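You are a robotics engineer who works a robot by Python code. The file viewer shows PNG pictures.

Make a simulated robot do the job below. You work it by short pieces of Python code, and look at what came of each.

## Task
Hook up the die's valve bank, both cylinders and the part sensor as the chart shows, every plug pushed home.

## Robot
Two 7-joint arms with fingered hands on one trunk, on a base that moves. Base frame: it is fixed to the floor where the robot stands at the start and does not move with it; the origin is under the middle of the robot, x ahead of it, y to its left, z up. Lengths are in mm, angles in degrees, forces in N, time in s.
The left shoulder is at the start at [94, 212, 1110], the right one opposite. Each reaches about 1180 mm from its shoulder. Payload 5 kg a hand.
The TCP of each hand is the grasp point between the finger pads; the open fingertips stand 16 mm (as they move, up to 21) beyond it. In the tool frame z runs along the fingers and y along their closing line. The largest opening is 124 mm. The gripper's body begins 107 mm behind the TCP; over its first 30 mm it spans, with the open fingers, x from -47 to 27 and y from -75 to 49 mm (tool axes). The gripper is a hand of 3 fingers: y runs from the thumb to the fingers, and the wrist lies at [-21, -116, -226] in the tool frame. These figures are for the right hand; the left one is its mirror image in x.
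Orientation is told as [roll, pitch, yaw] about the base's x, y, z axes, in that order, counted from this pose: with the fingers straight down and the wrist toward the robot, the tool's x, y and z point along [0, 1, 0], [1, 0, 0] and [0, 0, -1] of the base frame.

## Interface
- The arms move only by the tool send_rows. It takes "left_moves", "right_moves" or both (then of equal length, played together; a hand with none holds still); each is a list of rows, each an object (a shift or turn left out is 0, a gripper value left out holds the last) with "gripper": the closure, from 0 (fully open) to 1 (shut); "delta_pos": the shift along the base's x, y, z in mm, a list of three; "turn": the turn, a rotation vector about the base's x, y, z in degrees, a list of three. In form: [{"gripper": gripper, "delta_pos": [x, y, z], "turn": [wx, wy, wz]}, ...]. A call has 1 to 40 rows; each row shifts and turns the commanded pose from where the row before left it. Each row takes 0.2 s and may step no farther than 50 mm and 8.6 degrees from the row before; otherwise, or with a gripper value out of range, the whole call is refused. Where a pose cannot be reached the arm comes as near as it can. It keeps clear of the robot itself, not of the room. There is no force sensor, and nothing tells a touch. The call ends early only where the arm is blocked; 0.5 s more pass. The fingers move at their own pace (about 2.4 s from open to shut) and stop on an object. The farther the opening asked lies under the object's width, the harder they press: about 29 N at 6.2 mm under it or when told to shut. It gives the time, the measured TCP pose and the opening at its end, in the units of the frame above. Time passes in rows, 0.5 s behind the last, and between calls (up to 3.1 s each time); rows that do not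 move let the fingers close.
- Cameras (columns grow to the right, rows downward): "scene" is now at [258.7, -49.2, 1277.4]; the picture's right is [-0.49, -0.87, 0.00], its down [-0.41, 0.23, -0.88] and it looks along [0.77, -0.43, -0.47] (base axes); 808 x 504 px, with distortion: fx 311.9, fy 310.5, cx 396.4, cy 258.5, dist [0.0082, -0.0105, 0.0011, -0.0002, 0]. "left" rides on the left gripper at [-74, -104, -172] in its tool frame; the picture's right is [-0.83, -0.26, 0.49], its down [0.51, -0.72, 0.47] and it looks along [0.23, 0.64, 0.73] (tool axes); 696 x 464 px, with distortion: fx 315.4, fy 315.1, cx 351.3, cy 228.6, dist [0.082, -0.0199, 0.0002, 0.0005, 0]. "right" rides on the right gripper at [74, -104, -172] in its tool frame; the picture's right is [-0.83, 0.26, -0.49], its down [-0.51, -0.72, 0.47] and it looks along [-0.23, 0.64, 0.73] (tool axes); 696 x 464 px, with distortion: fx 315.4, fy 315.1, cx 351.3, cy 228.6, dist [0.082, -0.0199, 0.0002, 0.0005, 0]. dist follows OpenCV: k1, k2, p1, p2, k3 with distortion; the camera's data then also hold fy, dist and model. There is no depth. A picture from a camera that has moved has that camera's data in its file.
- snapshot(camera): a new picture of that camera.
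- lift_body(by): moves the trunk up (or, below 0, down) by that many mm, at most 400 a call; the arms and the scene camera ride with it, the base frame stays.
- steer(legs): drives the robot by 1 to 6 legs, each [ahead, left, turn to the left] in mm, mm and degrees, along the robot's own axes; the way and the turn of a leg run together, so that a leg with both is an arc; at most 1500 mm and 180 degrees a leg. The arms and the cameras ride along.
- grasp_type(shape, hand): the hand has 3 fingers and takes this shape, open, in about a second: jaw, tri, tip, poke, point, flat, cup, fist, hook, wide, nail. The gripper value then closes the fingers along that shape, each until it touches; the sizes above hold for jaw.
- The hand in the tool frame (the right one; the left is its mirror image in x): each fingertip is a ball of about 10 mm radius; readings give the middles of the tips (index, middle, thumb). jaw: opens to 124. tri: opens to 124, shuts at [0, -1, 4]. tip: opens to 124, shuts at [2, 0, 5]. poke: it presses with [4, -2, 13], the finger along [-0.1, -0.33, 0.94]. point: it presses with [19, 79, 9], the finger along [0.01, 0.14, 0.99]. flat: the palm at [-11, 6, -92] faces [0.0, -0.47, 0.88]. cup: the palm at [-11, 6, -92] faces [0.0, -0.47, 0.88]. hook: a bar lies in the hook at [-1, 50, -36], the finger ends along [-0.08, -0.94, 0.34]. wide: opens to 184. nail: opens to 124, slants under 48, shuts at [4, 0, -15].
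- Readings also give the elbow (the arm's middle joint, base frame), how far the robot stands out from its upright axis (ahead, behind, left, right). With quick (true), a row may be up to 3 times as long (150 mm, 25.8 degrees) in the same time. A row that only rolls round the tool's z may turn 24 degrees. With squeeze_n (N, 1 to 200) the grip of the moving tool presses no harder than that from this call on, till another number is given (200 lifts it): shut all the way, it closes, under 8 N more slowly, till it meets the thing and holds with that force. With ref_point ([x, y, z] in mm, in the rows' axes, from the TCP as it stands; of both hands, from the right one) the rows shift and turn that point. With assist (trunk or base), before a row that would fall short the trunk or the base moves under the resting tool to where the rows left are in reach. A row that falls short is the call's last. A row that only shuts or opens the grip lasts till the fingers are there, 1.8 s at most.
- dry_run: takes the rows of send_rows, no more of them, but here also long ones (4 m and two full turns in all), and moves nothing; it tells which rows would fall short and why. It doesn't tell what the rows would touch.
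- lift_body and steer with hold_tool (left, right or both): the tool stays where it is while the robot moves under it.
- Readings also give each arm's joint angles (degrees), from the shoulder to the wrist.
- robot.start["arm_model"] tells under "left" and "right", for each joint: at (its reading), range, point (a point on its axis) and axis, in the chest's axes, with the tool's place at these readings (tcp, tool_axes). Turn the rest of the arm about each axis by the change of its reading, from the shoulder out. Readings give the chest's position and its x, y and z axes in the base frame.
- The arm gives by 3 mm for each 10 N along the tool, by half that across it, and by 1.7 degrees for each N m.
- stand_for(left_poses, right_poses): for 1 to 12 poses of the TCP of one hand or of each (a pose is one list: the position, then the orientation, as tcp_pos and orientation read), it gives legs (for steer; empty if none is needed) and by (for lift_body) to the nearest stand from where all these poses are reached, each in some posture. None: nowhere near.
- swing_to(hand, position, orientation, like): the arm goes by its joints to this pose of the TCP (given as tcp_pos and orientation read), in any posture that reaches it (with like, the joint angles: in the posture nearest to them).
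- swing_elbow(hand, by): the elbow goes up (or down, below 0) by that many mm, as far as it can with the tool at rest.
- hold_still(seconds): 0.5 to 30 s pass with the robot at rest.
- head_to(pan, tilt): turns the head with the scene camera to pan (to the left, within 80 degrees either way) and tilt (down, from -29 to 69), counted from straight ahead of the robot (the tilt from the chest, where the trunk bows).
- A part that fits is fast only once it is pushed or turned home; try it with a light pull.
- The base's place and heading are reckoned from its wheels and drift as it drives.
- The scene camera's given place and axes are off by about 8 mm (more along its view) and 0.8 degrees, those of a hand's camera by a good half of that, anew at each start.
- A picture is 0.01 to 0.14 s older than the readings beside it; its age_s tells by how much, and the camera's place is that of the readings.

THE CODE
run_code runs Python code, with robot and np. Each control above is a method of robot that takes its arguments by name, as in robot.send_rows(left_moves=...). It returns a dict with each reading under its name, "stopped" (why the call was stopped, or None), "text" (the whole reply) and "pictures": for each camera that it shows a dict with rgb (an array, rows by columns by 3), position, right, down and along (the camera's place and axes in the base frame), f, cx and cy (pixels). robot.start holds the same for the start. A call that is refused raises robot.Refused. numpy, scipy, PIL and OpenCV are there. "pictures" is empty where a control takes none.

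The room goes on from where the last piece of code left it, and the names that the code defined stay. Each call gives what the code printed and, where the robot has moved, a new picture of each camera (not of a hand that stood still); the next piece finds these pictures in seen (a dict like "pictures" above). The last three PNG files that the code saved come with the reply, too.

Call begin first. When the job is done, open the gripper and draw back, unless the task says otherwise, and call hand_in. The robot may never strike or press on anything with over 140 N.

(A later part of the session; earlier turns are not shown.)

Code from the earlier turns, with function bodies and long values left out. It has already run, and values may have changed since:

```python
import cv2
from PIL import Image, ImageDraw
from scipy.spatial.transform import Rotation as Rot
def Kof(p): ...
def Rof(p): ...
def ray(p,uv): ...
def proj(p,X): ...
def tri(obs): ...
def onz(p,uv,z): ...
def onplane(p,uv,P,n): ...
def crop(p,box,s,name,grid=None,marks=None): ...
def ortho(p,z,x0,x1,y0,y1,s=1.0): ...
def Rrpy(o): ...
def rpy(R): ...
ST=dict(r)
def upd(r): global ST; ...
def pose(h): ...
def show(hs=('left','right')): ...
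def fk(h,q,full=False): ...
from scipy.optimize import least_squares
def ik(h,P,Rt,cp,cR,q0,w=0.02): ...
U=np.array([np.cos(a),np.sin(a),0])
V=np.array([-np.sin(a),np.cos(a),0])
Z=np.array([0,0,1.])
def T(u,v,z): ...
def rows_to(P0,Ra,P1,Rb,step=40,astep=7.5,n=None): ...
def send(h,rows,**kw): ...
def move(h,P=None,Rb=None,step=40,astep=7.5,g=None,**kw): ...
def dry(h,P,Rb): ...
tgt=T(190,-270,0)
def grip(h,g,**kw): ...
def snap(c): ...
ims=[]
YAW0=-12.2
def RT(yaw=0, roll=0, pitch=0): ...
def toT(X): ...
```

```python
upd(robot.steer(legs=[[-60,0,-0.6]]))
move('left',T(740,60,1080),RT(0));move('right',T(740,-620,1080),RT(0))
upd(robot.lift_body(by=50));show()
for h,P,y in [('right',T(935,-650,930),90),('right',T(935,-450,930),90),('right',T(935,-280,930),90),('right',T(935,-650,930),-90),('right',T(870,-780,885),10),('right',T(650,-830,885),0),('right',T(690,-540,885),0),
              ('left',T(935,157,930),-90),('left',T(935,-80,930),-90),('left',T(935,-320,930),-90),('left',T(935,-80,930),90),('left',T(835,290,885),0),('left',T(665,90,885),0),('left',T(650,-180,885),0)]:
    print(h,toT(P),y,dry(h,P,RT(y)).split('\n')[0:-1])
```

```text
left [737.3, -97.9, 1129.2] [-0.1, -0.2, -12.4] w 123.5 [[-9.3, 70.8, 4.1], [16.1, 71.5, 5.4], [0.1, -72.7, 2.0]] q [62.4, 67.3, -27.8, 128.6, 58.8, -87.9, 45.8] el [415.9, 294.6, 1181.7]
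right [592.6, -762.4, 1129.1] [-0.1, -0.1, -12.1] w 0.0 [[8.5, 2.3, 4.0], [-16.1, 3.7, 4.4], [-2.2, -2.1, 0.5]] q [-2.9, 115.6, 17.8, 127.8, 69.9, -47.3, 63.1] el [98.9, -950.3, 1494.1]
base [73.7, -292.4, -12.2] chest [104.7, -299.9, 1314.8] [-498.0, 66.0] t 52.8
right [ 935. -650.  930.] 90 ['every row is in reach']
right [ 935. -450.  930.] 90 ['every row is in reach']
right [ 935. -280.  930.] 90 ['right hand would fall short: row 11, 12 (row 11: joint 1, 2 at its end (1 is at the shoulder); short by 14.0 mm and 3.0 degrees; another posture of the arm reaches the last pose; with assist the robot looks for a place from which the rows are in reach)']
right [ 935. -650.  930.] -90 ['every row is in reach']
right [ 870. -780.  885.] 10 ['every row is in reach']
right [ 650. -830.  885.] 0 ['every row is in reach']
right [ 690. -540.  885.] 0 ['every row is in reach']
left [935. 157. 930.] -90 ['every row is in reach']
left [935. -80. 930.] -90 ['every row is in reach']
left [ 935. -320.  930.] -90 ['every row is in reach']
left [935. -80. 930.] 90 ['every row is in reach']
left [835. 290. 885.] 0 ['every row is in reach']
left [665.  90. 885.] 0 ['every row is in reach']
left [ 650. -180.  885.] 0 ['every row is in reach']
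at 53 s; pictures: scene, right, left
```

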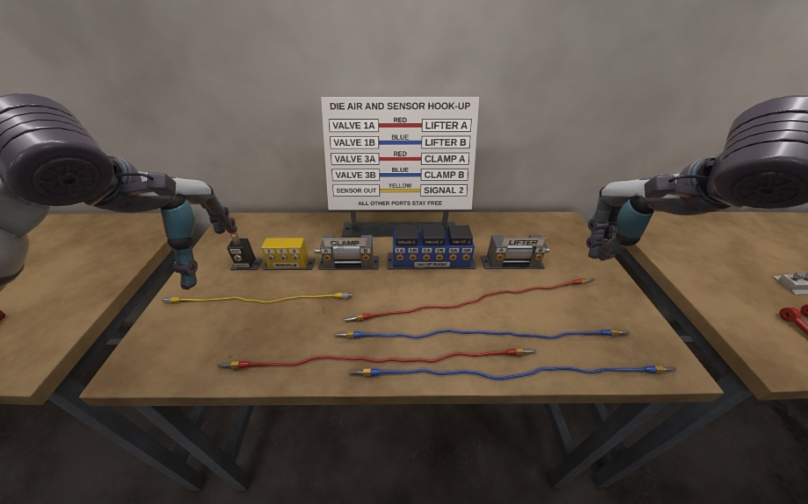

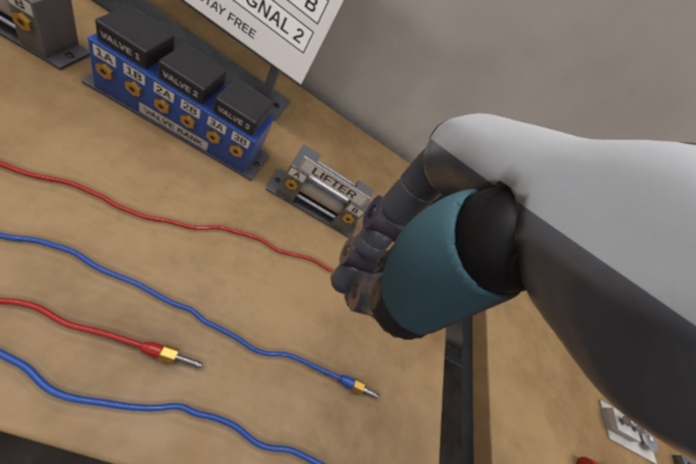

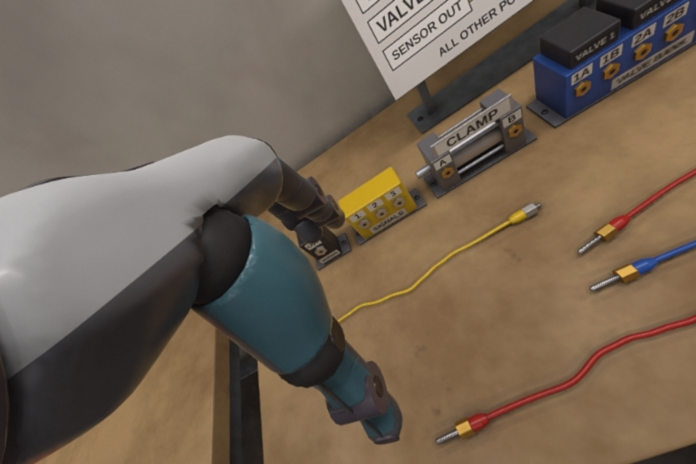

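```python
upd(robot.swing_elbow(hand='right',by=-280));show('right')
for h in('left','right'):
    upd(robot.grasp_type(shape='tip',hand=h));grip(h,0.9)
VIEWS=[]
def view(h,store=True):
    p=snap(h);p=dict(p);p['h']=h;p['tcp']=pose(h)
    if store:VIEWS.append(p)
    return p
def sheet(ps,name,cols=3,s=0.7):
    ims=[cv2.resize(p['rgb'] if isinstance(p,dict) else np.array(p),None,fx=s,fy=s,interpolation=cv2.INTER_AREA if s<1 else cv2.INTER_CUBIC) for p in ps]
    while len(ims)%cols: ims.append(ims[0]*0)
    Image.fromarray(np.vstack([np.hstack(ims[i:i+cols]) for i in range(0,len(ims),cols)])).save(name)
for P,Rb in [(T(880,-760,1010),RT(0)),(T(880,-640,1000),RT(30)),(T(890,-620,990),RT(70)),(T(880,-500,990),RT(40,0,-20)),(T(880,-520,1010),RT(0)),(T(880,-450,1010),RT(-30)),(T(870,-380,1000),RT(10,0,-25)),(T(890,-330,1000),RT(60)),(T(880,-220,1010),RT(20))]:
    r=move('right',P,Rb);upd(robot.hold_still(seconds=0.5));view('right');show('right')
sheet(VIEWS,'a.png')
```

```text
right [591.1, -761.5, 1128.7] [0.0, 0.0, -12.1] w 0.0 [[8.5, 2.3, 4.0], [-16.1, 3.7, 4.4], [-2.2, -2.1, 0.5]] q [-65.6, 100.6, 90.6, 127.5, 65.4, -69.5, 52.5] el [96.2, -988.3, 1322.2]
base [73.5, -292.4, -12.2] chest [100.7, -298.6, 1320.5] [-498.0, 66.0] t 56.1
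right [700.8, -929.2, 1008.9] [0.0, 0.0, -12.1] w 11.2 [[1.9, 16.2, 5.4], [-12.6, -3.4, -56.9], [0.0, -16.2, 4.1]] q [-47.3, 109.7, 52.3, 97.8, 73.3, -40.7, 36.9] el [163.5, -979.9, 1359.3]
base [73.6, -292.4, -12.2] chest [103.0, -297.4, 1315.2] [-498.0, 66.0] t 66.1
right [725.7, -811.8, 1001.4] [-0.2, -0.2, 17.6] w 11.2 [[1.9, 16.2, 5.4], [-12.6, -3.4, -56.9], [0.0, -16.2, 4.1]] q [-49.9, 116.2, 53.4, 98.5, 94.8, -33.5, 1.9] el [211.9, -965.3, 1367.3]
base [73.6, -292.3, -12.2] chest [103.5, -299.2, 1316.2] [-498.0, 66.0] t 68.1
right [737.6, -794.6, 990.5] [0.1, 0.1, 57.7] w 11.2 [[1.9, 16.2, 5.4], [-12.6, -3.4, -56.9], [0.0, -16.2, 4.1]] q [-57.2, 123.9, 57.7, 82.3, 136.6, -49.4, -66.6] el [278.4, -941.8, 1357.2]
base [73.6, -292.3, -12.2] chest [101.7, -299.1, 1318.2] [-498.0, 66.0] t 70.9
right [754.6, -672.5, 990.0] [0.1, -19.7, 27.9] w 11.2 [[1.9, 16.2, 5.4], [-12.6, -3.4, -56.9], [0.0, -16.2, 4.1]] q [-43.2, 127.5, 33.0, 106.4, 128.1, 4.5, -28.3] el [277.6, -931.6, 1422.0]
base [73.6, -292.3, -12.2] chest [101.7, -299.0, 1318.2] [-498.0, 66.0] t 73.4
right [750.8, -686.6, 999.7] [2.6, -10.6, 8.2] w 11.2 [[1.9, 16.2, 5.4], [-12.6, -3.4, -56.9], [0.0, -16.2, 4.1]] q [-29.1, 146.5, 12.4, 110.4, 164.4, 15.3, -31.2] el [341.6, -831.1, 1548.1]
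base [73.6, -292.4, -12.2] chest [103.0, -298.8, 1317.1] [-498.0, 66.0] t 76.0
right [750.8, -686.4, 999.8] [3.1, -10.8, 7.5] w 11.2 [[1.9, 16.2, 5.4], [-12.6, -3.4, -56.9], [0.0, -16.2, 4.1]] q [-29.2, 146.3, 12.5, 110.5, 164.6, 15.5, -30.9] el [341.4, -833.0, 1546.4]
base [73.6, -292.4, -12.2] chest [102.9, -298.8, 1317.1] [-498.0, 66.0] t 76.8
right [752.3, -677.9, 999.7] [3.1, -12.4, 6.9] w 11.2 [[1.9, 16.2, 5.4], [-12.6, -3.4, -56.9], [0.0, -16.2, 4.1]] q [-29.6, 146.6, 13.0, 111.6, 164.7, 18.5, -30.7] el [344.9, -827.7, 1544.2]
base [73.6, -292.4, -12.2] chest [103.0, -298.7, 1317.1] [-498.0, 66.0] t 78.0
right [770.7, -614.9, 998.6] [1.6, -8.4, 23.5] w 11.2 [[1.9, 16.2, 5.4], [-12.6, -3.4, -56.9], [0.0, -16.2, 4.1]] q [-33.4, 147.4, 21.3, 106.6, 159.3, 5.3, -36.6] el [367.4, -822.7, 1523.5]
base [73.6, -292.4, -12.2] chest [102.7, -297.0, 1314.9] [-498.0, 66.0] t 79.5
right [770.5, -611.9, 999.0] [1.9, -8.8, 23.5] w 11.2 [[1.9, 16.2, 5.4], [-12.6, -3.4, -56.9], [0.0, -16.2, 4.1]] q [-33.7, 147.1, 21.8, 106.6, 159.1, 5.4, -36.5] el [364.9, -825.4, 1524.4]
base [73.6, -292.4, -12.2] chest [103.5, -297.9, 1315.4] [-498.0, 66.0] t 80.5
at 80 s; pictures: scene, right, left, a.png
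```

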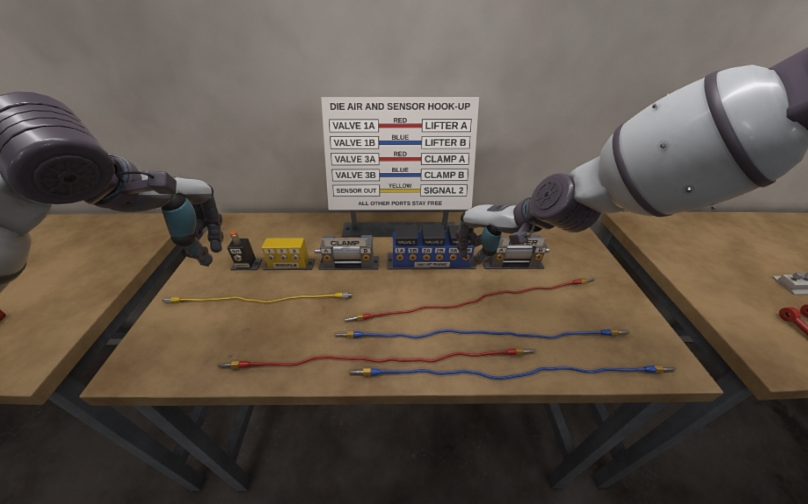

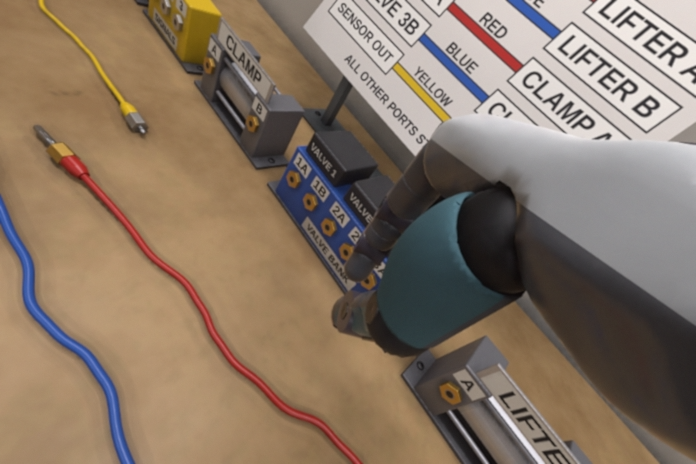

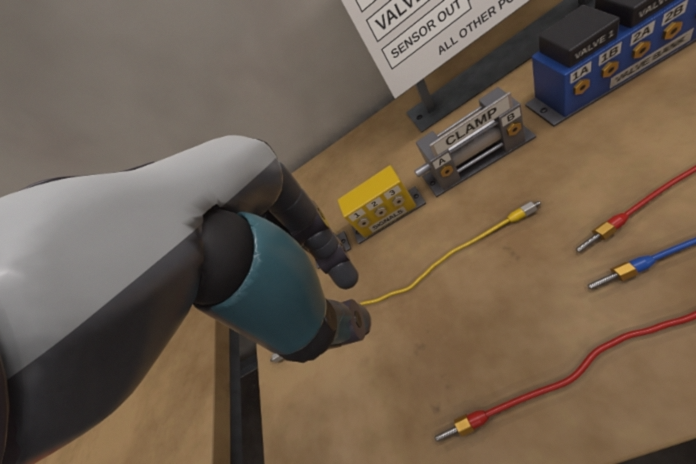

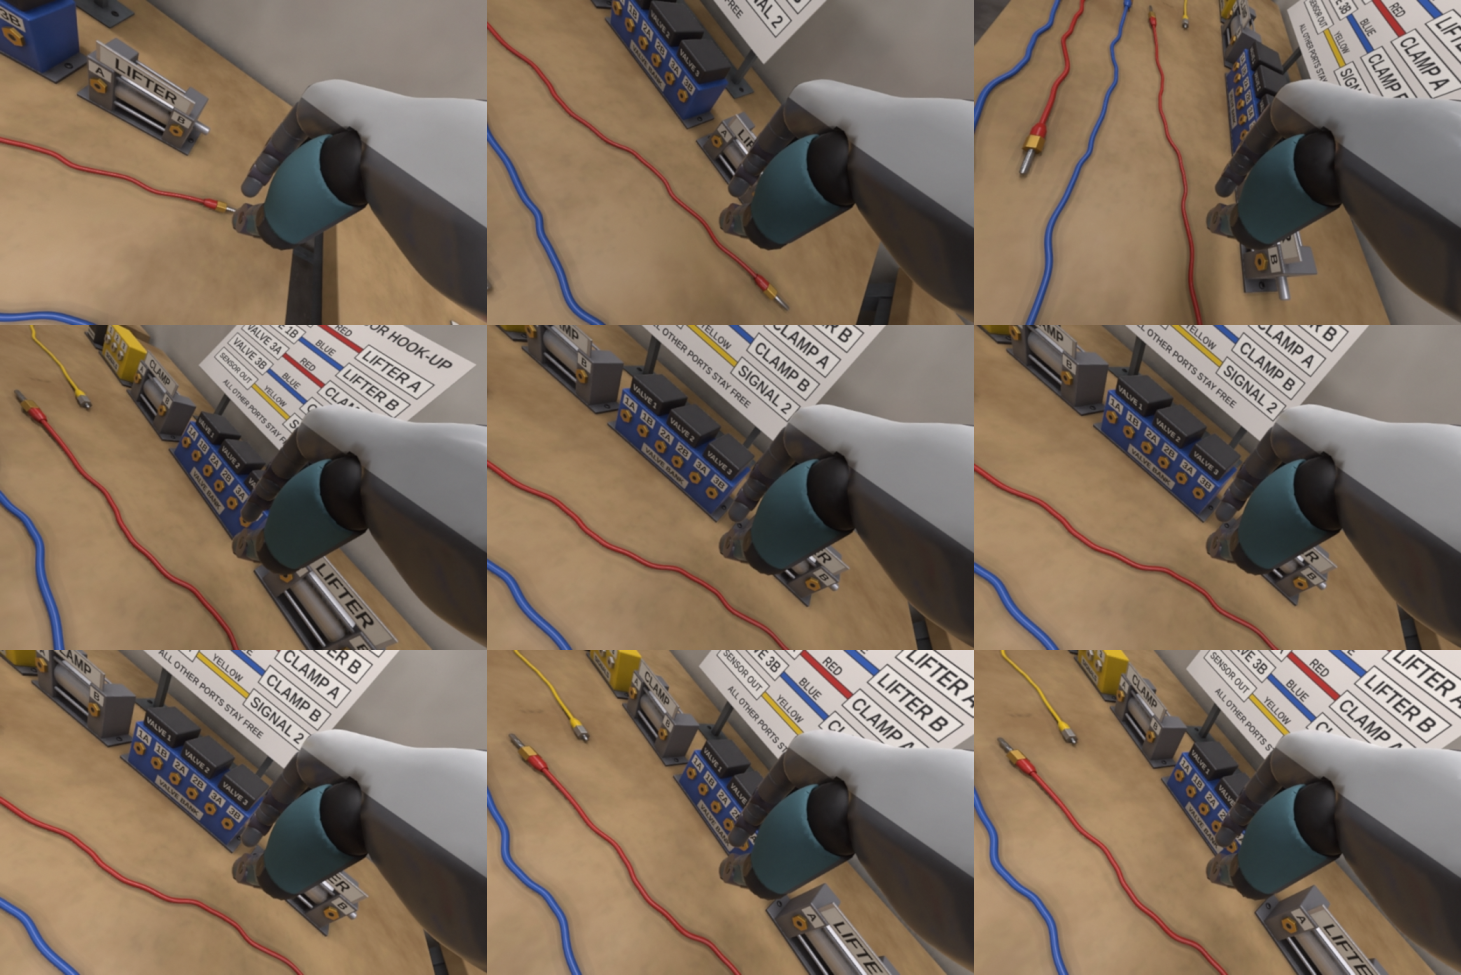

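```python
VIEWS=VIEWS[:5]+[VIEWS[7]]
def move(h,P=None,Rb=None,step=40,astep=7.5,g=None,**kw):
    P0,Ra=pose(h)
    if P is None:P=P0
    if Rb is None:Rb=Ra
    rows=rows_to(P0,Ra,P,Rb,step,astep)
    if g is not None:
        for x in rows:x['gripper']=g
    r=send(h,rows,**kw)
    P1,R1=pose(h);e=np.linalg.norm(P1-P);ea=np.degrees(Rot.from_matrix(R1@Rb.T).magnitude())
    if e>6 or ea>2.5:
        print('SHORT',h,round(e,1),round(ea,1),[l for l in r['text'].split('\n') if not l.startswith(('left_','right_','chest','head','stands','robot x','trunk','clock'))]);r['short']=True
    return r
def showT(h):
    P,Rr=pose(h);print(h,'T',toT(P),rpy(Rot.from_euler('z',-YAW0,degrees=True).as_matrix()@Rr),'w',ST[h+'_gripper_width'],'q',ST[h+'_joint angles'],'el',toT(np.array(ST[h+'_elbow'])))
move('right',T(780,-680,1150),RT(30));showT('right')
r=upd(robot.swing_to(hand='right',position=T(760,-700,1170).tolist(),orientation=rpy(RT(20)).tolist(),like=[55,60,-20,120,70,-90,30]));showT('right')
```

```text
right T [ 779.46 -679.32 1151.3 ] [ 0.1  0.  29.9] w 11.2 q [0.9, 126.8, 2.1, 110.9, 132.5, -25.5, -19.9] el [ 306.54 -861.78 1574.4 ]
right T [ 760.53 -699.17 1171.  ] [ 0.1  0.2 19.9] w 11.2 q [79.4, 81.7, -45.0, 114.7, 84.8, -68.8, 12.1] el [ 277.06 -951.64 1279.6 ]
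at 89 s; pictures: scene, right
```

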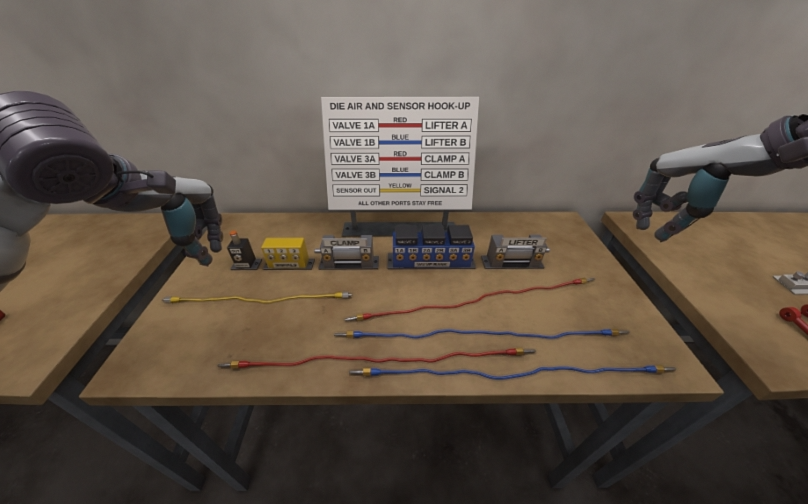

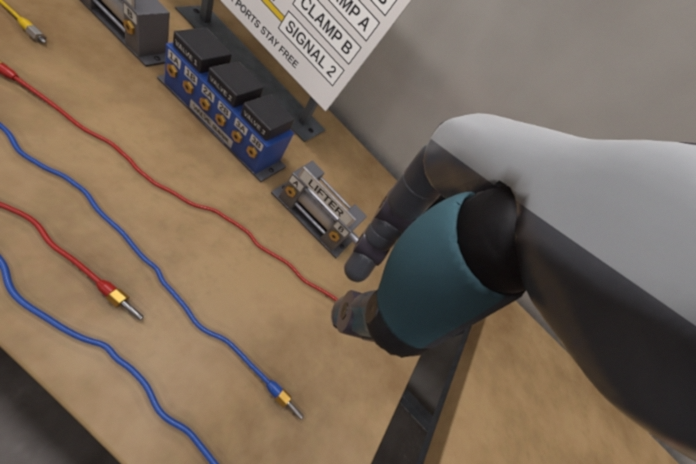

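```python
move('left',T(760,250,1130),RT(0))
n0=len(VIEWS)
for P,Rb in [(T(900,-730,1000),RT(0,0,-30)),(T(900,-660,990),RT(-25,0,-35)),(T(900,-530,1000),RT(-20,0,-35)),(T(900,-510,990),RT(15,0,-35)),(T(890,-450,1010),RT(-30)),(T(900,-380,1000),RT(0,0,-35)),(T(890,-330,1000),RT(60)),(T(900,-250,1000),RT(10,0,-30)),(T(900,-150,1000),RT(20,0,-25))]:
    r=move('right',P,Rb);upd(robot.hold_still(seconds=0.5));view('right');showT('right')
    if r.get('short'):break
sheet(VIEWS[n0:],'a.png')
```

```text
right T [ 900.09 -731.41  998.7 ] [  0.1 -30.1  -0.1] w 11.2 q [53.3, 74.3, -45.8, 108.1, 17.3, -32.4, 64.2] el [ 289.23 -935.51 1195.  ]
right T [ 899.6  -659.59  989.1 ] [ -0.  -35.2 -25. ] w 11.2 q [51.1, 57.2, -43.7, 115.2, -7.5, -72.1, 78.3] el [ 351.8  -869.08 1085.1 ]
right T [ 900.32 -530.42 1002.3 ] [ -0.1 -35.  -20. ] w 11.2 q [56.2, 46.8, -49.2, 118.1, -10.5, -79.8, 73.5] el [ 406.65 -812.31 1044.  ]
right T [ 899.09 -509.1   989.4 ] [  0.  -34.9  14.9] w 11.2 q [57.9, 60.6, -52.8, 114.9, 7.6, -35.8, 62.3] el [ 359.   -885.33 1119.4 ]
right T [ 889.99 -449.98 1009.4 ] [  0.2   0.1 -29.7] w 11.2 q [74.5, 36.8, -52.8, 107.0, 27.9, -103.7, 74.8] el [ 519.08 -746.05 1096.7 ]
right T [ 898.2  -380.07  999.3 ] [ -0.3 -35.    0.3] w 11.2 q [67.4, 43.6, -64.4, 118.1, -6.3, -69.6, 73.7] el [ 465.31 -789.8  1074.1 ]
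right T [ 892.18 -329.5  1001.1 ] [ 0.1  0.  59.6] w 11.2 q [95.2, 41.0, -79.6, 94.6, 84.6, -54.9, -8.8] el [ 553.   -771.36 1217.7 ]
right T [ 899.86 -249.06 1000.1 ] [ -0.4 -30.   10.1] w 11.2 q [75.4, 33.4, -71.3, 113.0, 2.3, -69.2, 69.6] el [ 530.63 -718.08 1086.3 ]
right T [ 899.82 -150.95  999.8 ] [  0.2 -25.1  19.9] w 11.2 q [80.2, 25.4, -73.9, 106.5, 11.8, -65.0, 63.5] el [ 576.49 -654.76 1098.5 ]
at 111 s; pictures: scene, right, left, a.png
```

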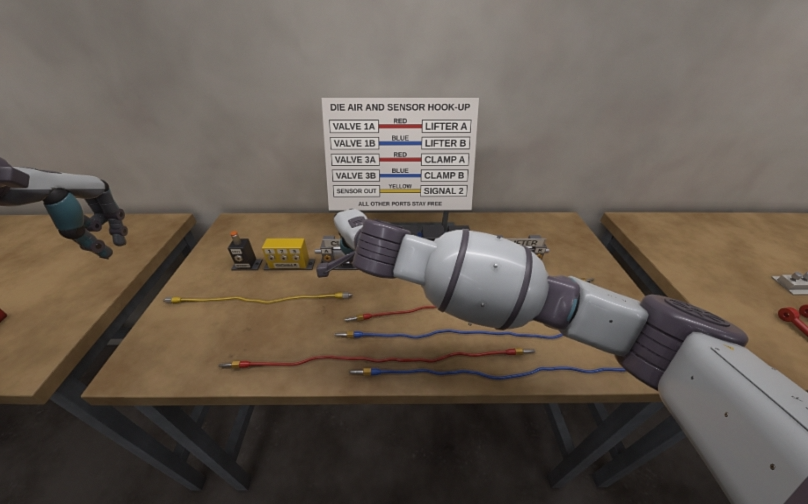

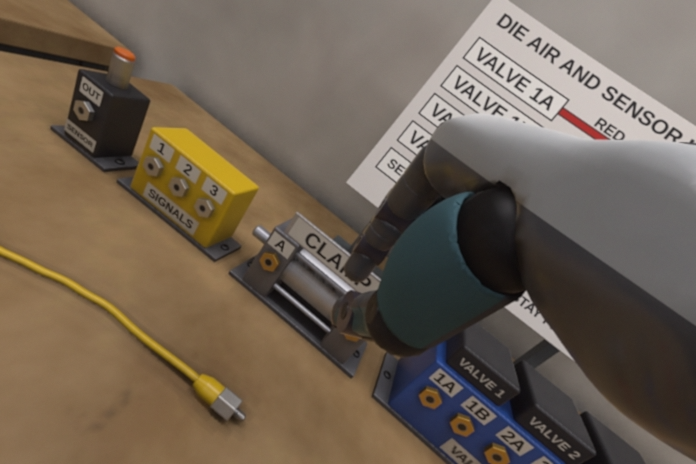

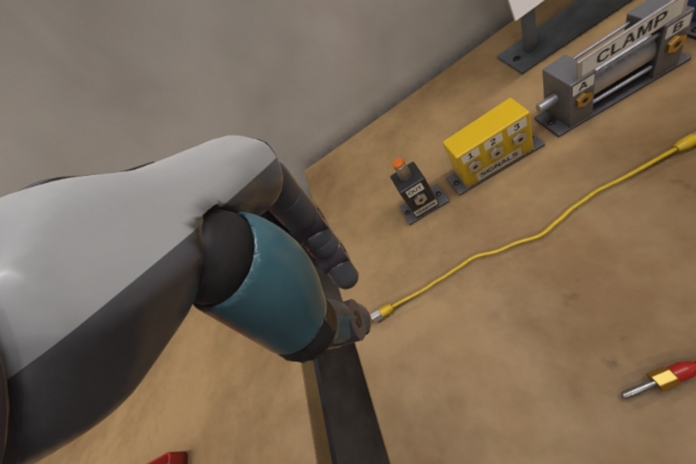

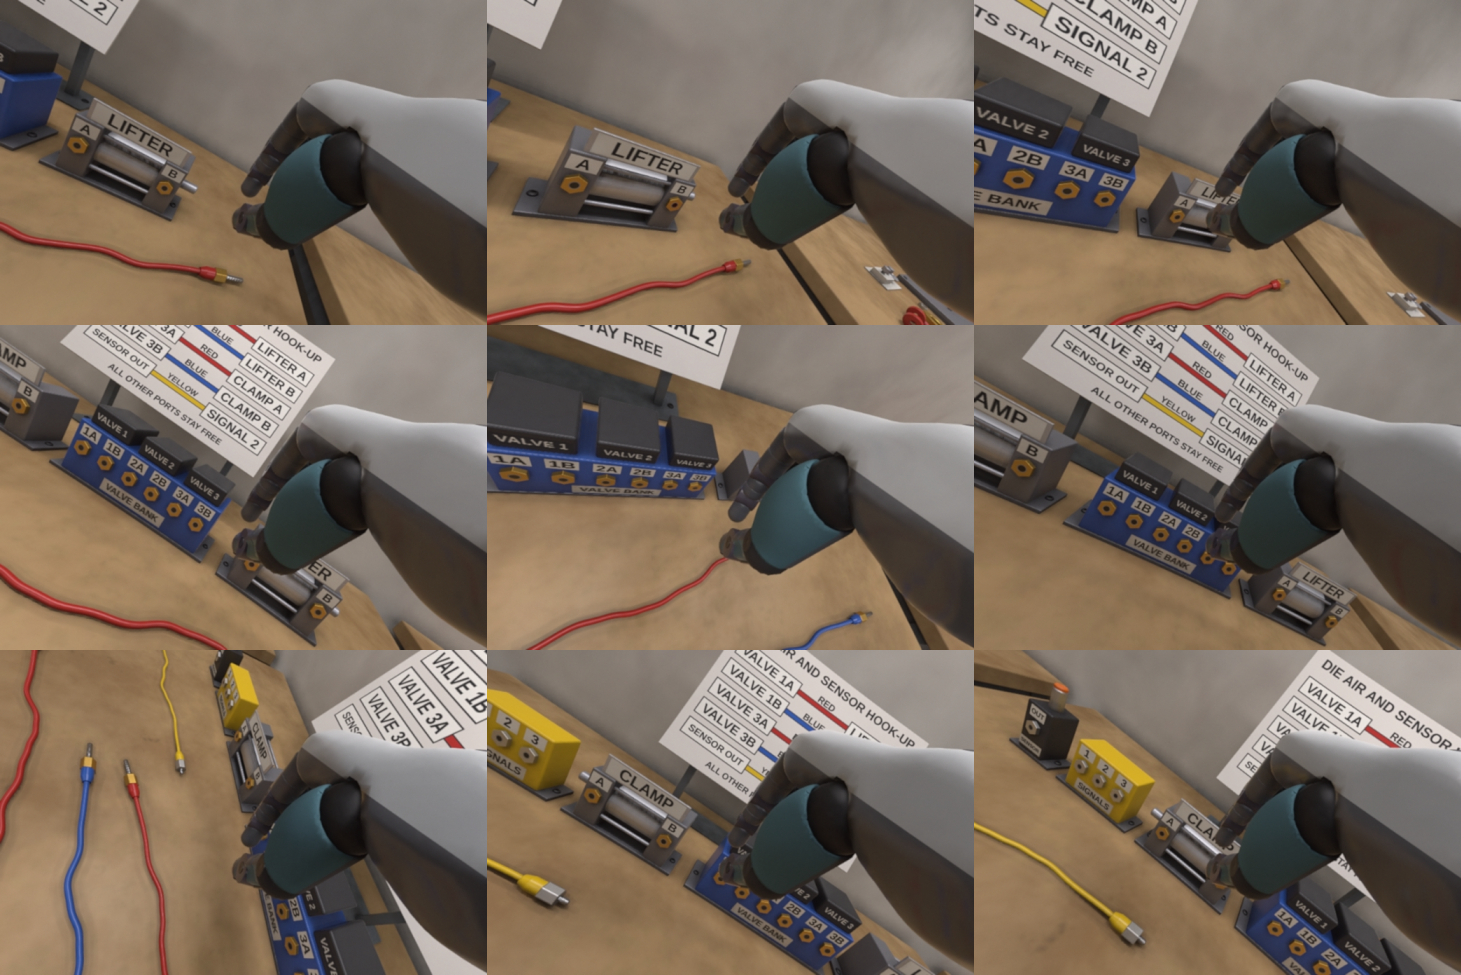

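```python
move('right',T(800,-400,1100),RT(20));move('right',T(760,-780,1130),RT(10));showT('right')
n0=len(VIEWS)
for P,Rb in [(T(880,230,1020),RT(0)),(T(900,220,1000),RT(0,0,-30)),(T(900,150,995),RT(20,0,-35)),(T(900,90,1000),RT(0,0,-35)),(T(890,60,1000),RT(-55)),(T(900,-20,1000),RT(-10,0,-30)),(T(890,-100,1010),RT(25)),(T(900,-210,1000),RT(-5,0,-30)),(T(900,-330,1000),RT(-15,0,-25))]:
    r=move('left',P,Rb);upd(robot.hold_still(seconds=0.5));view('left');showT('left')
    if r.get('short'):break
sheet(VIEWS[n0:],'a.png')
```

```text
right T [ 760.64 -780.59 1130.5 ] [-0.1  0.1  9.9] w 11.2 q [81.8, 88.0, -55.7, 111.0, 82.5, -60.4, 14.8] el [ 232.94 -958.62 1305.6 ]
left T [ 881.15  227.85 1019.4 ] [ 0.1 -0.3  0.3] w 12.1 q [57.4, 63.6, -28.8, 97.6, 57.4, -69.0, 21.1] el [ 346.84  362.89 1151.5 ]
left T [899.49 221.08 998.9 ] [  0.3 -29.8  -0.4] w 12.1 q [33.7, 65.9, -17.6, 105.9, 30.1, -34.4, 40.1] el [ 262.98  371.77 1123.2 ]
left T [901.34 149.14 995.4 ] [ -0.1 -35.3  20.1] w 12.1 q [33.8, 45.0, -14.6, 114.5, -4.9, -61.2, 54.4] el [298.63 271.23 982.5 ]
left T [898.58  90.44 999.1 ] [ -0.1 -35.    0.4] w 12.1 q [34.5, 52.1, -18.3, 115.1, 11.1, -45.5, 46.2] el [ 290.98  314.19 1026.8 ]
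left T [ 889.43   59.4  1001.  ] [  0.2   0.2 -55.2] w 12.1 q [73.0, 55.3, -46.5, 90.2, 88.2, -69.3, -31.8] el [ 435.49  320.57 1153.  ]
left T [ 900.63  -18.9  1000.1 ] [  0.1 -29.9 -10. ] w 12.1 q [47.1, 51.5, -32.8, 115.9, 19.0, -48.6, 42.8] el [ 354.21  302.79 1046.9 ]
left T [ 889.63 -100.98 1010.2 ] [-0.4  0.1 24.8] w 12.1 q [64.3, 28.3, -37.5, 107.5, 17.4, -106.3, 59.3] el [ 506.16  149.85 1021.7 ]
left T [ 898.71 -209.72  999.6 ] [ -0.1 -30.2  -4.9] w 12.1 q [57.5, 32.9, -48.9, 116.2, -1.0, -69.5, 54.8] el [455.58 176.56 997.1 ]
left T [ 900.55 -330.35  999.  ] [  0.1 -25.  -14.5] w 12.1 q [63.8, 23.1, -53.7, 109.7, 6.2, -70.5, 48.4] el [ 513.73  107.29 1000.7 ]
at 134 s; pictures: scene, right, left, a.png
```

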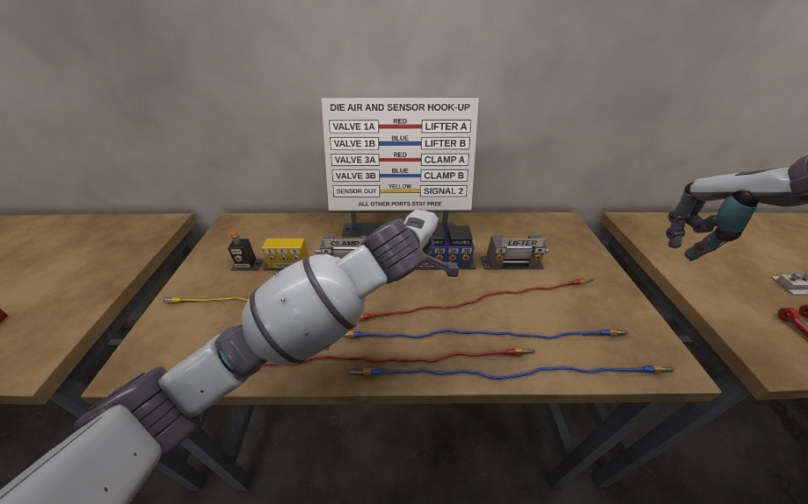

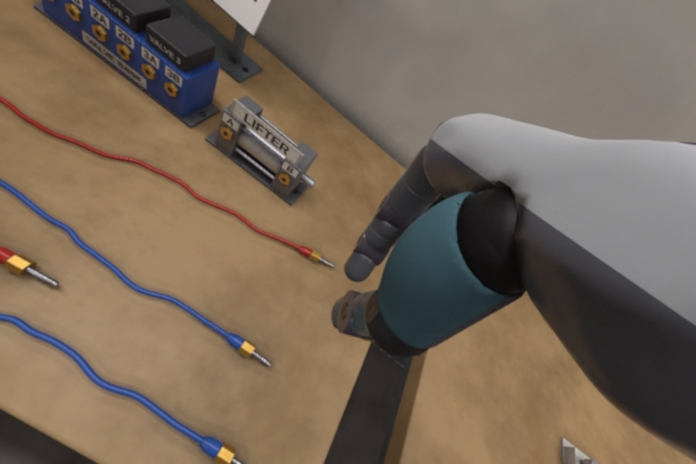

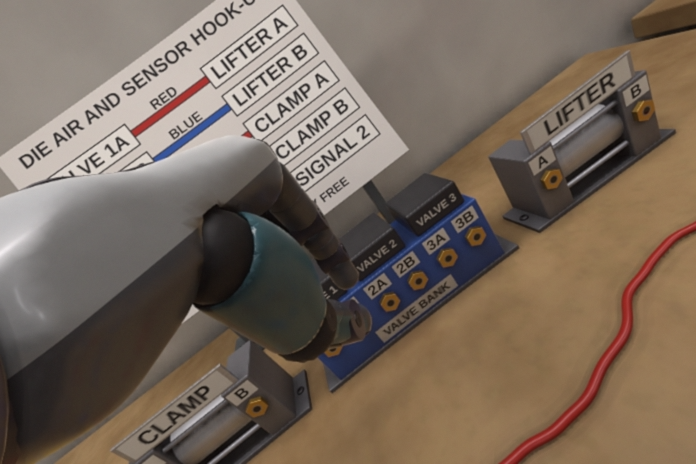

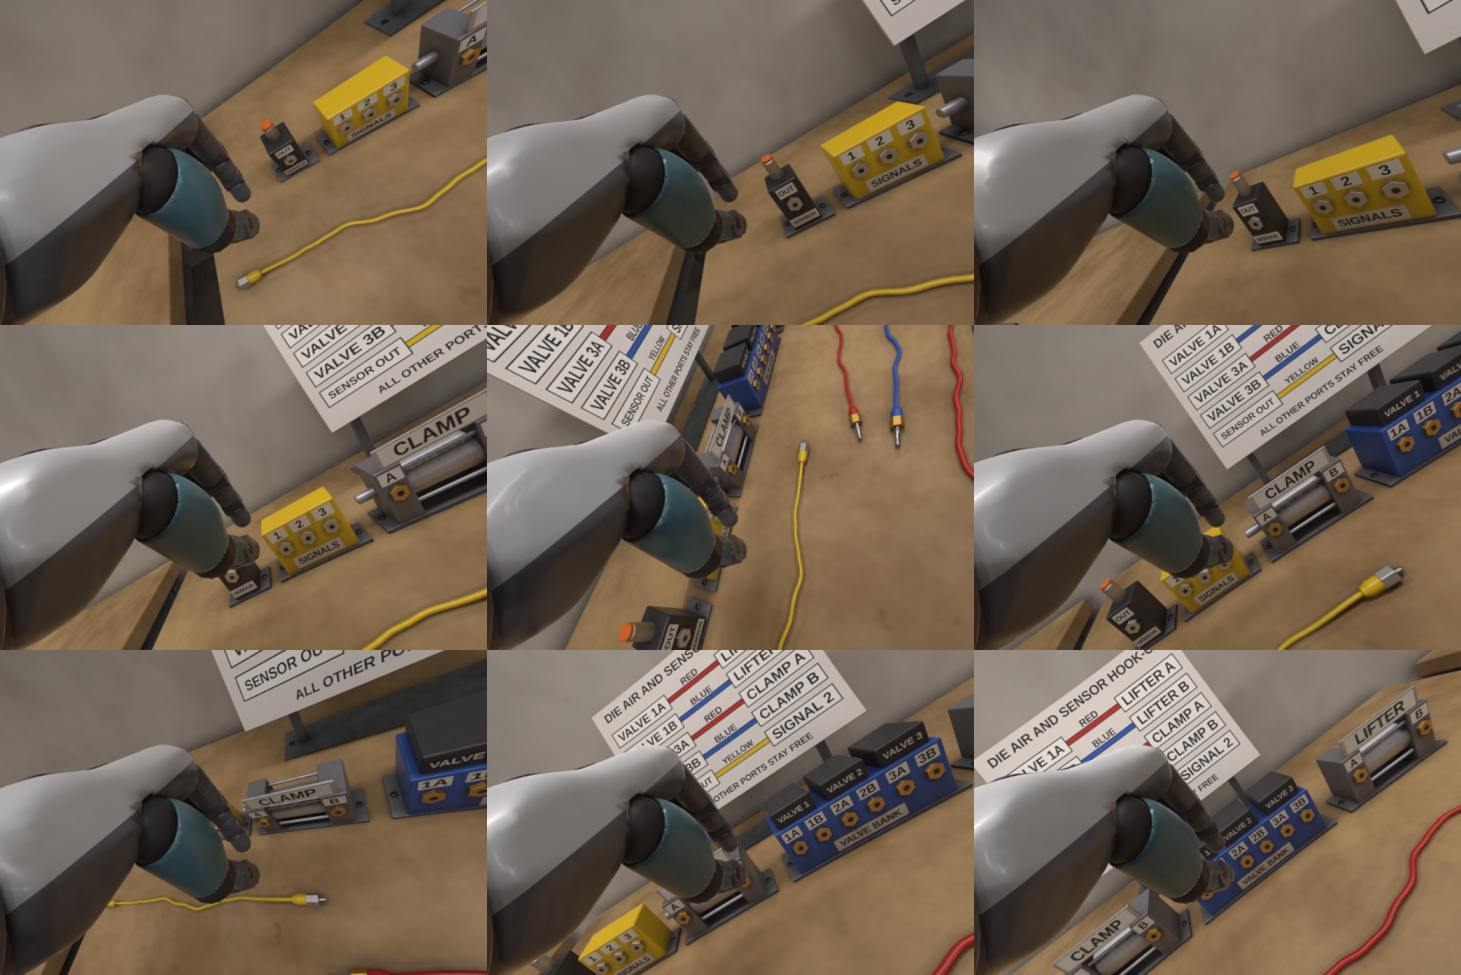

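```python
move('left',T(830,-100,1090),RT(-15));move('left',T(760,200,1130),RT(-10));showT('left')
import pickle,time
t0=time.time()
maskR=np.ones((464,696),np.uint8)*255
cv2.fillPoly(maskR,[np.array([[325,300],[340,255],[385,185],[430,115],[480,105],[560,125],[696,135],[696,464],[610,440],[520,310],[420,365],[385,362],[330,335]])],0)
maskL=np.ones((464,696),np.uint8)*255
cv2.fillPoly(maskL,[np.array([[378,320],[365,265],[320,200],[275,135],[230,128],[150,150],[0,180],[0,464],[60,464],[190,320],[290,370],[320,365],[375,342]])],0)
sift=cv2.SIFT_create(contrastThreshold=0.02)
def feats(p):
    g=cv2.cvtColor(p['rgb'],cv2.COLOR_RGB2GRAY);g2=cv2.resize(g,None,fx=2,fy=2,interpolation=cv2.INTER_CUBIC)
    m=cv2.resize(maskR if p['h']=='right' else maskL,None,fx=2,fy=2,interpolation=cv2.INTER_NEAREST)
    k,d=sift.detectAndCompute(g2,m)
    pts=(np.array([x.pt for x in k])-0.25+0.5)/2-0.5
    d=np.sqrt(d/d.sum(1,keepdims=True))
    return pts,d.astype('f4')
def rays(p,uv):
    n=cv2.undistortPointsIter(np.array(uv,float).reshape(-1,1,2),Kof(p),np.array(p['dist'],float),None,None,(3,100,1e-9))[:,0]
    d=np.c_[n,np.ones(len(n))];return d/np.linalg.norm(d,axis=1,keepdims=True)
F=[feats(p) for p in VIEWS]
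RY=[rays(p,f[0]) for p,f in zip(VIEWS,F)]
bf=cv2.BFMatcher()
PAIRS=[]
for i in range(len(VIEWS)):
    for j in range(i+1,len(VIEWS)):
        m=bf.knnMatch(F[i][1],F[j][1],k=2)
        m=[a for a,b in m if a.distance<0.72*b.distance]
        if len(m)<8:continue
        ia=np.array([a.queryIdx for a in m]);ib=np.array([a.trainIdx for a in m])
        da=RY[i][ia]@Rof(VIEWS[i]).T;db=RY[j][ib]@Rof(VIEWS[j]).T
        oa=VIEWS[i]['position'];ob=VIEWS[j]['position'];b=ob-oa
        if np.linalg.norm(b)<30:continue
        c=(da*db).sum(1);ta=(da@b-c*(db@b))/(1-c*c+1e-9);tb=(c*(da@b)-db@b)/(1-c*c+1e-9)
        Xa=oa+da*ta[:,None];Xb=ob+db*tb[:,None]
        ok=(np.linalg.norm(Xa-Xb,axis=1)<12)&(ta>100)&(tb>100)&(ta<700)&(tb<700)&(c<0.99)&(Xa@U>940)&(Xa@U<1220)
        if ok.sum()>=6:
            for a_,b_ in zip(ia[ok],ib[ok]):PAIRS.append((i,j,a_,b_))
print(len(PAIRS),time.time()-t0)
# nominal mounts
for p in VIEWS[:3]+VIEWS[-3:]:
    P,Rr=p['tcp'];print(Rr.T@(p['position']-P),np.degrees(Rot.from_matrix(Rr.T@Rof(p)).as_rotvec()))
```

```text
left T [ 757.43  198.65 1130.  ] [ -0.1   0.  -10.1] w 12.1 q [50.0, 81.4, -19.0, 114.9, 76.3, -68.1, 19.2] el [ 252.92  413.08 1254.6 ]
11104 39.88952398300171
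[  74.46 -104.94 -172.5 ] [-31.78  48.75 144.28]
[  76.23 -105.33 -171.84] [-31.89  48.74 144.28]
[  74.   -103.8  -170.79] [-31.8   48.77 144.07]
[ -74.67 -104.33 -170.4 ] [ -32.02  -48.98 -143.98]
[ -73.88 -102.87 -170.82] [ -31.92  -48.87 -144.18]
[ -72.49 -102.44 -171.36] [ -31.76  -48.76 -144.27]
at 138 s; pictures: scene, left
```

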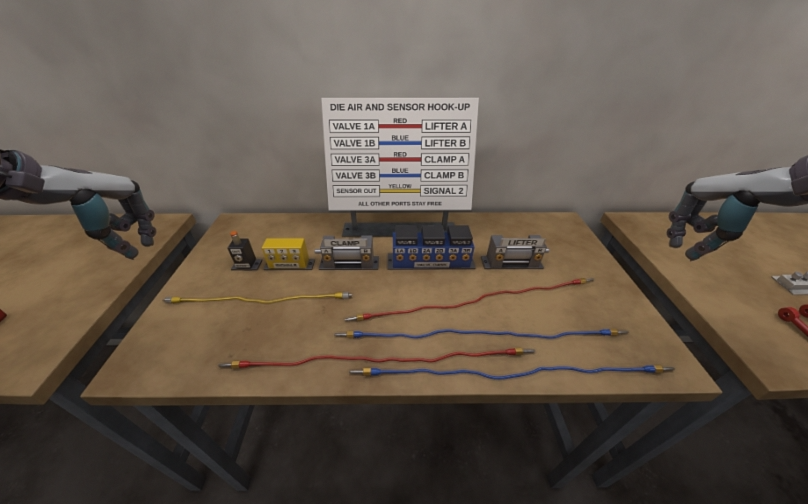

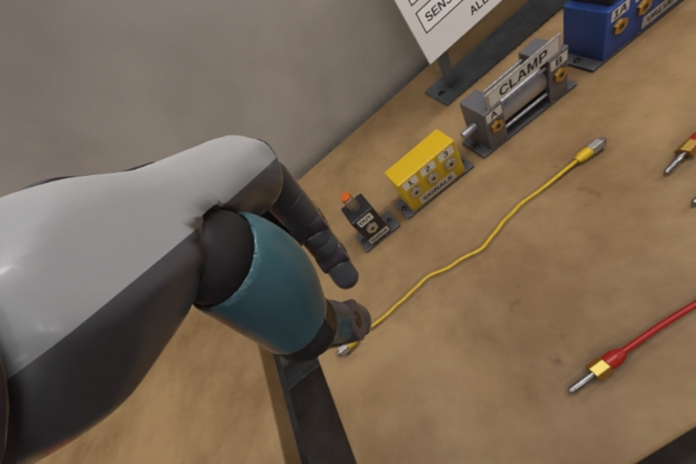

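```python
PA=np.array(PAIRS)
I,J=PA[:,0],PA[:,1]
DA=np.array([RY[i][a] for i,j,a,b in PAIRS]);DB=np.array([RY[j][b] for i,j,a,b in PAIRS])
# weight down pairs with very many matches
from collections import Counter
cnt=Counter(zip(I,J));W=np.array([min(1,(40/cnt[(i,j)]))**0.5 for i,j in zip(I,J)])
Rn=np.array([Rof(p) for p in VIEWS]);On=np.array([p['position'] for p in VIEWS]);HI=np.array([0 if p['h']=='right' else 1 for p in VIEWS])
def cams(x,dv=None):
    x=x.reshape(2,6);Rc=Rot.from_rotvec(np.radians(x[:,3:])).as_matrix()
    O=On+np.einsum('nij,nj->ni',Rn,x[HI,:3]);Rr=Rn@Rc[HI]
    if dv is not None:
        dv=dv.reshape(-1,6);O=O+dv[:,:3];Rr=Rot.from_rotvec(np.radians(dv[:,3:])).as_matrix()@Rr
    return O,Rr
def epi(O,Rr):
    da=np.einsum('nij,nj->ni',Rr[I],DA);db=np.einsum('nij,nj->ni',Rr[J],DB);b=O[J]-O[I];b/=np.linalg.norm(b,axis=1,keepdims=True)
    na=np.cross(b,da);nb=np.cross(b,db)
    return 315*(na*db).sum(1)/np.sqrt((na**2).sum(1)+(nb**2).sum(1))
s=least_squares(lambda x:epi(*cams(x))*W,np.zeros(12),loss='cauchy',f_scale=0.5)
print(s.x.reshape(2,6),np.median(abs(epi(*cams(np.zeros(12))))),np.median(abs(epi(*cams(s.x)))))
x0=s.x
def f2(x):
    dv=x[12:];e=epi(*cams(x[:12],dv))*W/0.3
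    e=np.sign(e)*np.sqrt(np.log1p(e*e))
    return np.r_[e,(dv.reshape(-1,6)/np.array([.5,.5,.5,.08,.08,.08])).ravel()]
s2=least_squares(f2,np.r_[x0,np.zeros(6*len(VIEWS))],max_nfev=25)
print(s2.x[:12].reshape(2,6),np.median(abs(epi(*cams(s2.x[:12],s2.x[12:])))));print(s2.x[12:].reshape(-1,6))
```

```text
[[ 0.89  3.24  6.32 -0.63 -0.03  0.03]
 [ 0.64 -2.38 -3.96  0.09  0.34  0.02]] 1.2830598288874213 0.28886019162123555
[[ 0.52  3.42  6.1  -0.56 -0.17  0.05]
 [ 1.54 -1.21 -4.36  0.07  0.09  0.06]] 0.08954725224087527
[[ 0.33 -0.26  0.28 -0.   -0.07 -0.01]
 [ 0.19 -0.45  0.45  0.01 -0.01 -0.05]
 [-0.42 -0.33  0.27  0.01 -0.05  0.01]
 [ 0.14 -0.22  0.52  0.03 -0.02  0.06]
 [-0.21  0.59 -0.25  0.02 -0.01 -0.  ]
 [ 0.91 -0.18 -0.64 -0.09  0.01  0.01]
 [ 0.26  0.78 -0.11  0.    0.03  0.1 ]
 [-0.26 -0.4   0.15 -0.    0.04 -0.07]
 [-0.79 -0.18 -0.1   0.01 -0.01 -0.02]
 [-0.02  0.21 -0.02 -0.02  0.08 -0.02]
 [ 0.01  0.49 -0.56  0.02 -0.02  0.03]
 [ 0.35 -0.19 -0.32  0.   -0.02 -0.02]
 [-0.41  0.34  0.65  0.09 -0.01  0.05]
 [ 0.36 -0.02 -0.3   0.09  0.04 -0.05]
 [-0.17 -0.1   0.04 -0.04  0.02 -0.02]
 [-0.09 -0.05  0.07 -0.    0.01  0.04]
 [ 0.32 -0.24 -0.11 -0.01 -0.06 -0.03]
 [-0.53  0.42 -0.16  0.02  0.05  0.03]
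 [ 0.23 -0.23  0.5  -0.09 -0.03 -0.06]
 [ 0.14 -0.1  -0.62  0.08  0.03 -0.03]
 [-0.27  0.36  0.32 -0.01  0.03  0.01]
 [ 0.1  -0.04  0.4   0.01 -0.01  0.05]
 [ 0.44 -0.12 -0.31  0.01  0.03  0.05]
 [-0.6  -0.09 -0.17  0.05 -0.12 -0.08]]
at 138 s; pictures: none, as the robot has not moved
```

```python
MC={'right':s2.x[:6].copy(),'left':s2.x[6:12].copy()}
def setcam(p,O,Rr):
    q=dict(p);q['position']=np.array(O);q['right'],q['down'],q['along']=Rr.T;return q
def corr(p,h):
    Rr=Rof(p);x=MC[h]
    q=setcam(p,p['position']+Rr@x[:3],Rr@Rot.from_rotvec(np.radians(x[3:])).as_matrix());q['h']=h;return q
O_,R__=cams(s2.x[:12],s2.x[12:])
CV=[setcam(p,o,r_) for p,o,r_ in zip(VIEWS,O_,R__)]
MT={}
for h in('right','left'):
    a_=np.array([p['tcp'][1].T@(p['position']-p['tcp'][0]) for p in CV if p['h']==h])
    a0=np.array([p['tcp'][1].T@(p['position']-p['tcp'][0]) for p in VIEWS if p['h']==h])
    rr=Rot.from_matrix([p['tcp'][1].T@Rof(p) for p in CV if p['h']==h])
    print(h,a_.mean(0),a_.std(0),'nominal',a0.mean(0),a0.std(0),np.degrees((rr*rr.mean().inv()).as_rotvec()).std(0))
    MT[h]=(a_.mean(0),rr.mean().as_matrix())
def rect(p,C,ex,ey,w,hh,s):
    # picture of the plane through C, ex to the right, ey downward
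    xs=(np.arange(int(w*s))+.5)/s-w/2;ys=(np.arange(int(hh*s))+.5)/s-hh/2
    X,Y=np.meshgrid(xs,ys);P=np.array(C)+X[...,None]*np.array(ex)+Y[...,None]*np.array(ey)
    Xc=(P.reshape(-1,3)-p['position'])@Rof(p)
    x=Xc[:,0]/Xc[:,2];y=Xc[:,1]/Xc[:,2];r2=x*x+y*y
    k1,k2,p1,p2,k3=p['dist'];c=1+k1*r2+k2*r2*r2
    u=p['f']*(x*c+2*p1*x*y+p2*(r2+2*x*x))+p['cx'];v=p['fy']*(y*c+p1*(r2+2*y*y)+2*p2*x*y)+p['cy']
    bad=(Xc[:,2]<=0)|(r2>3);u[bad]=-10
    return cv2.remap(p['rgb'],u.reshape(X.shape).astype('f4'),v.reshape(X.shape).astype('f4'),cv2.INTER_CUBIC)
sheet([rect(CV[i],T(967,-250,930),-V,-Z,950,90,1.6) for i in (6,7,8,9,11,13,14,16,20,22,23)],'a.png',cols=1,s=1)
```

```text
right [  70.04 -103.03 -166.17] [0.94 0.83 0.63] nominal [  73.61 -104.6  -171.99] [1.21 0.87 0.89] [0.09 0.08 0.1 ]
left [ -76.78 -105.72 -174.34] [0.86 0.54 0.55] nominal [ -73.88 -103.4  -171.34] [0.93 0.62 0.66] [0.1  0.1  0.06]
at 138 s; pictures: a.png
```

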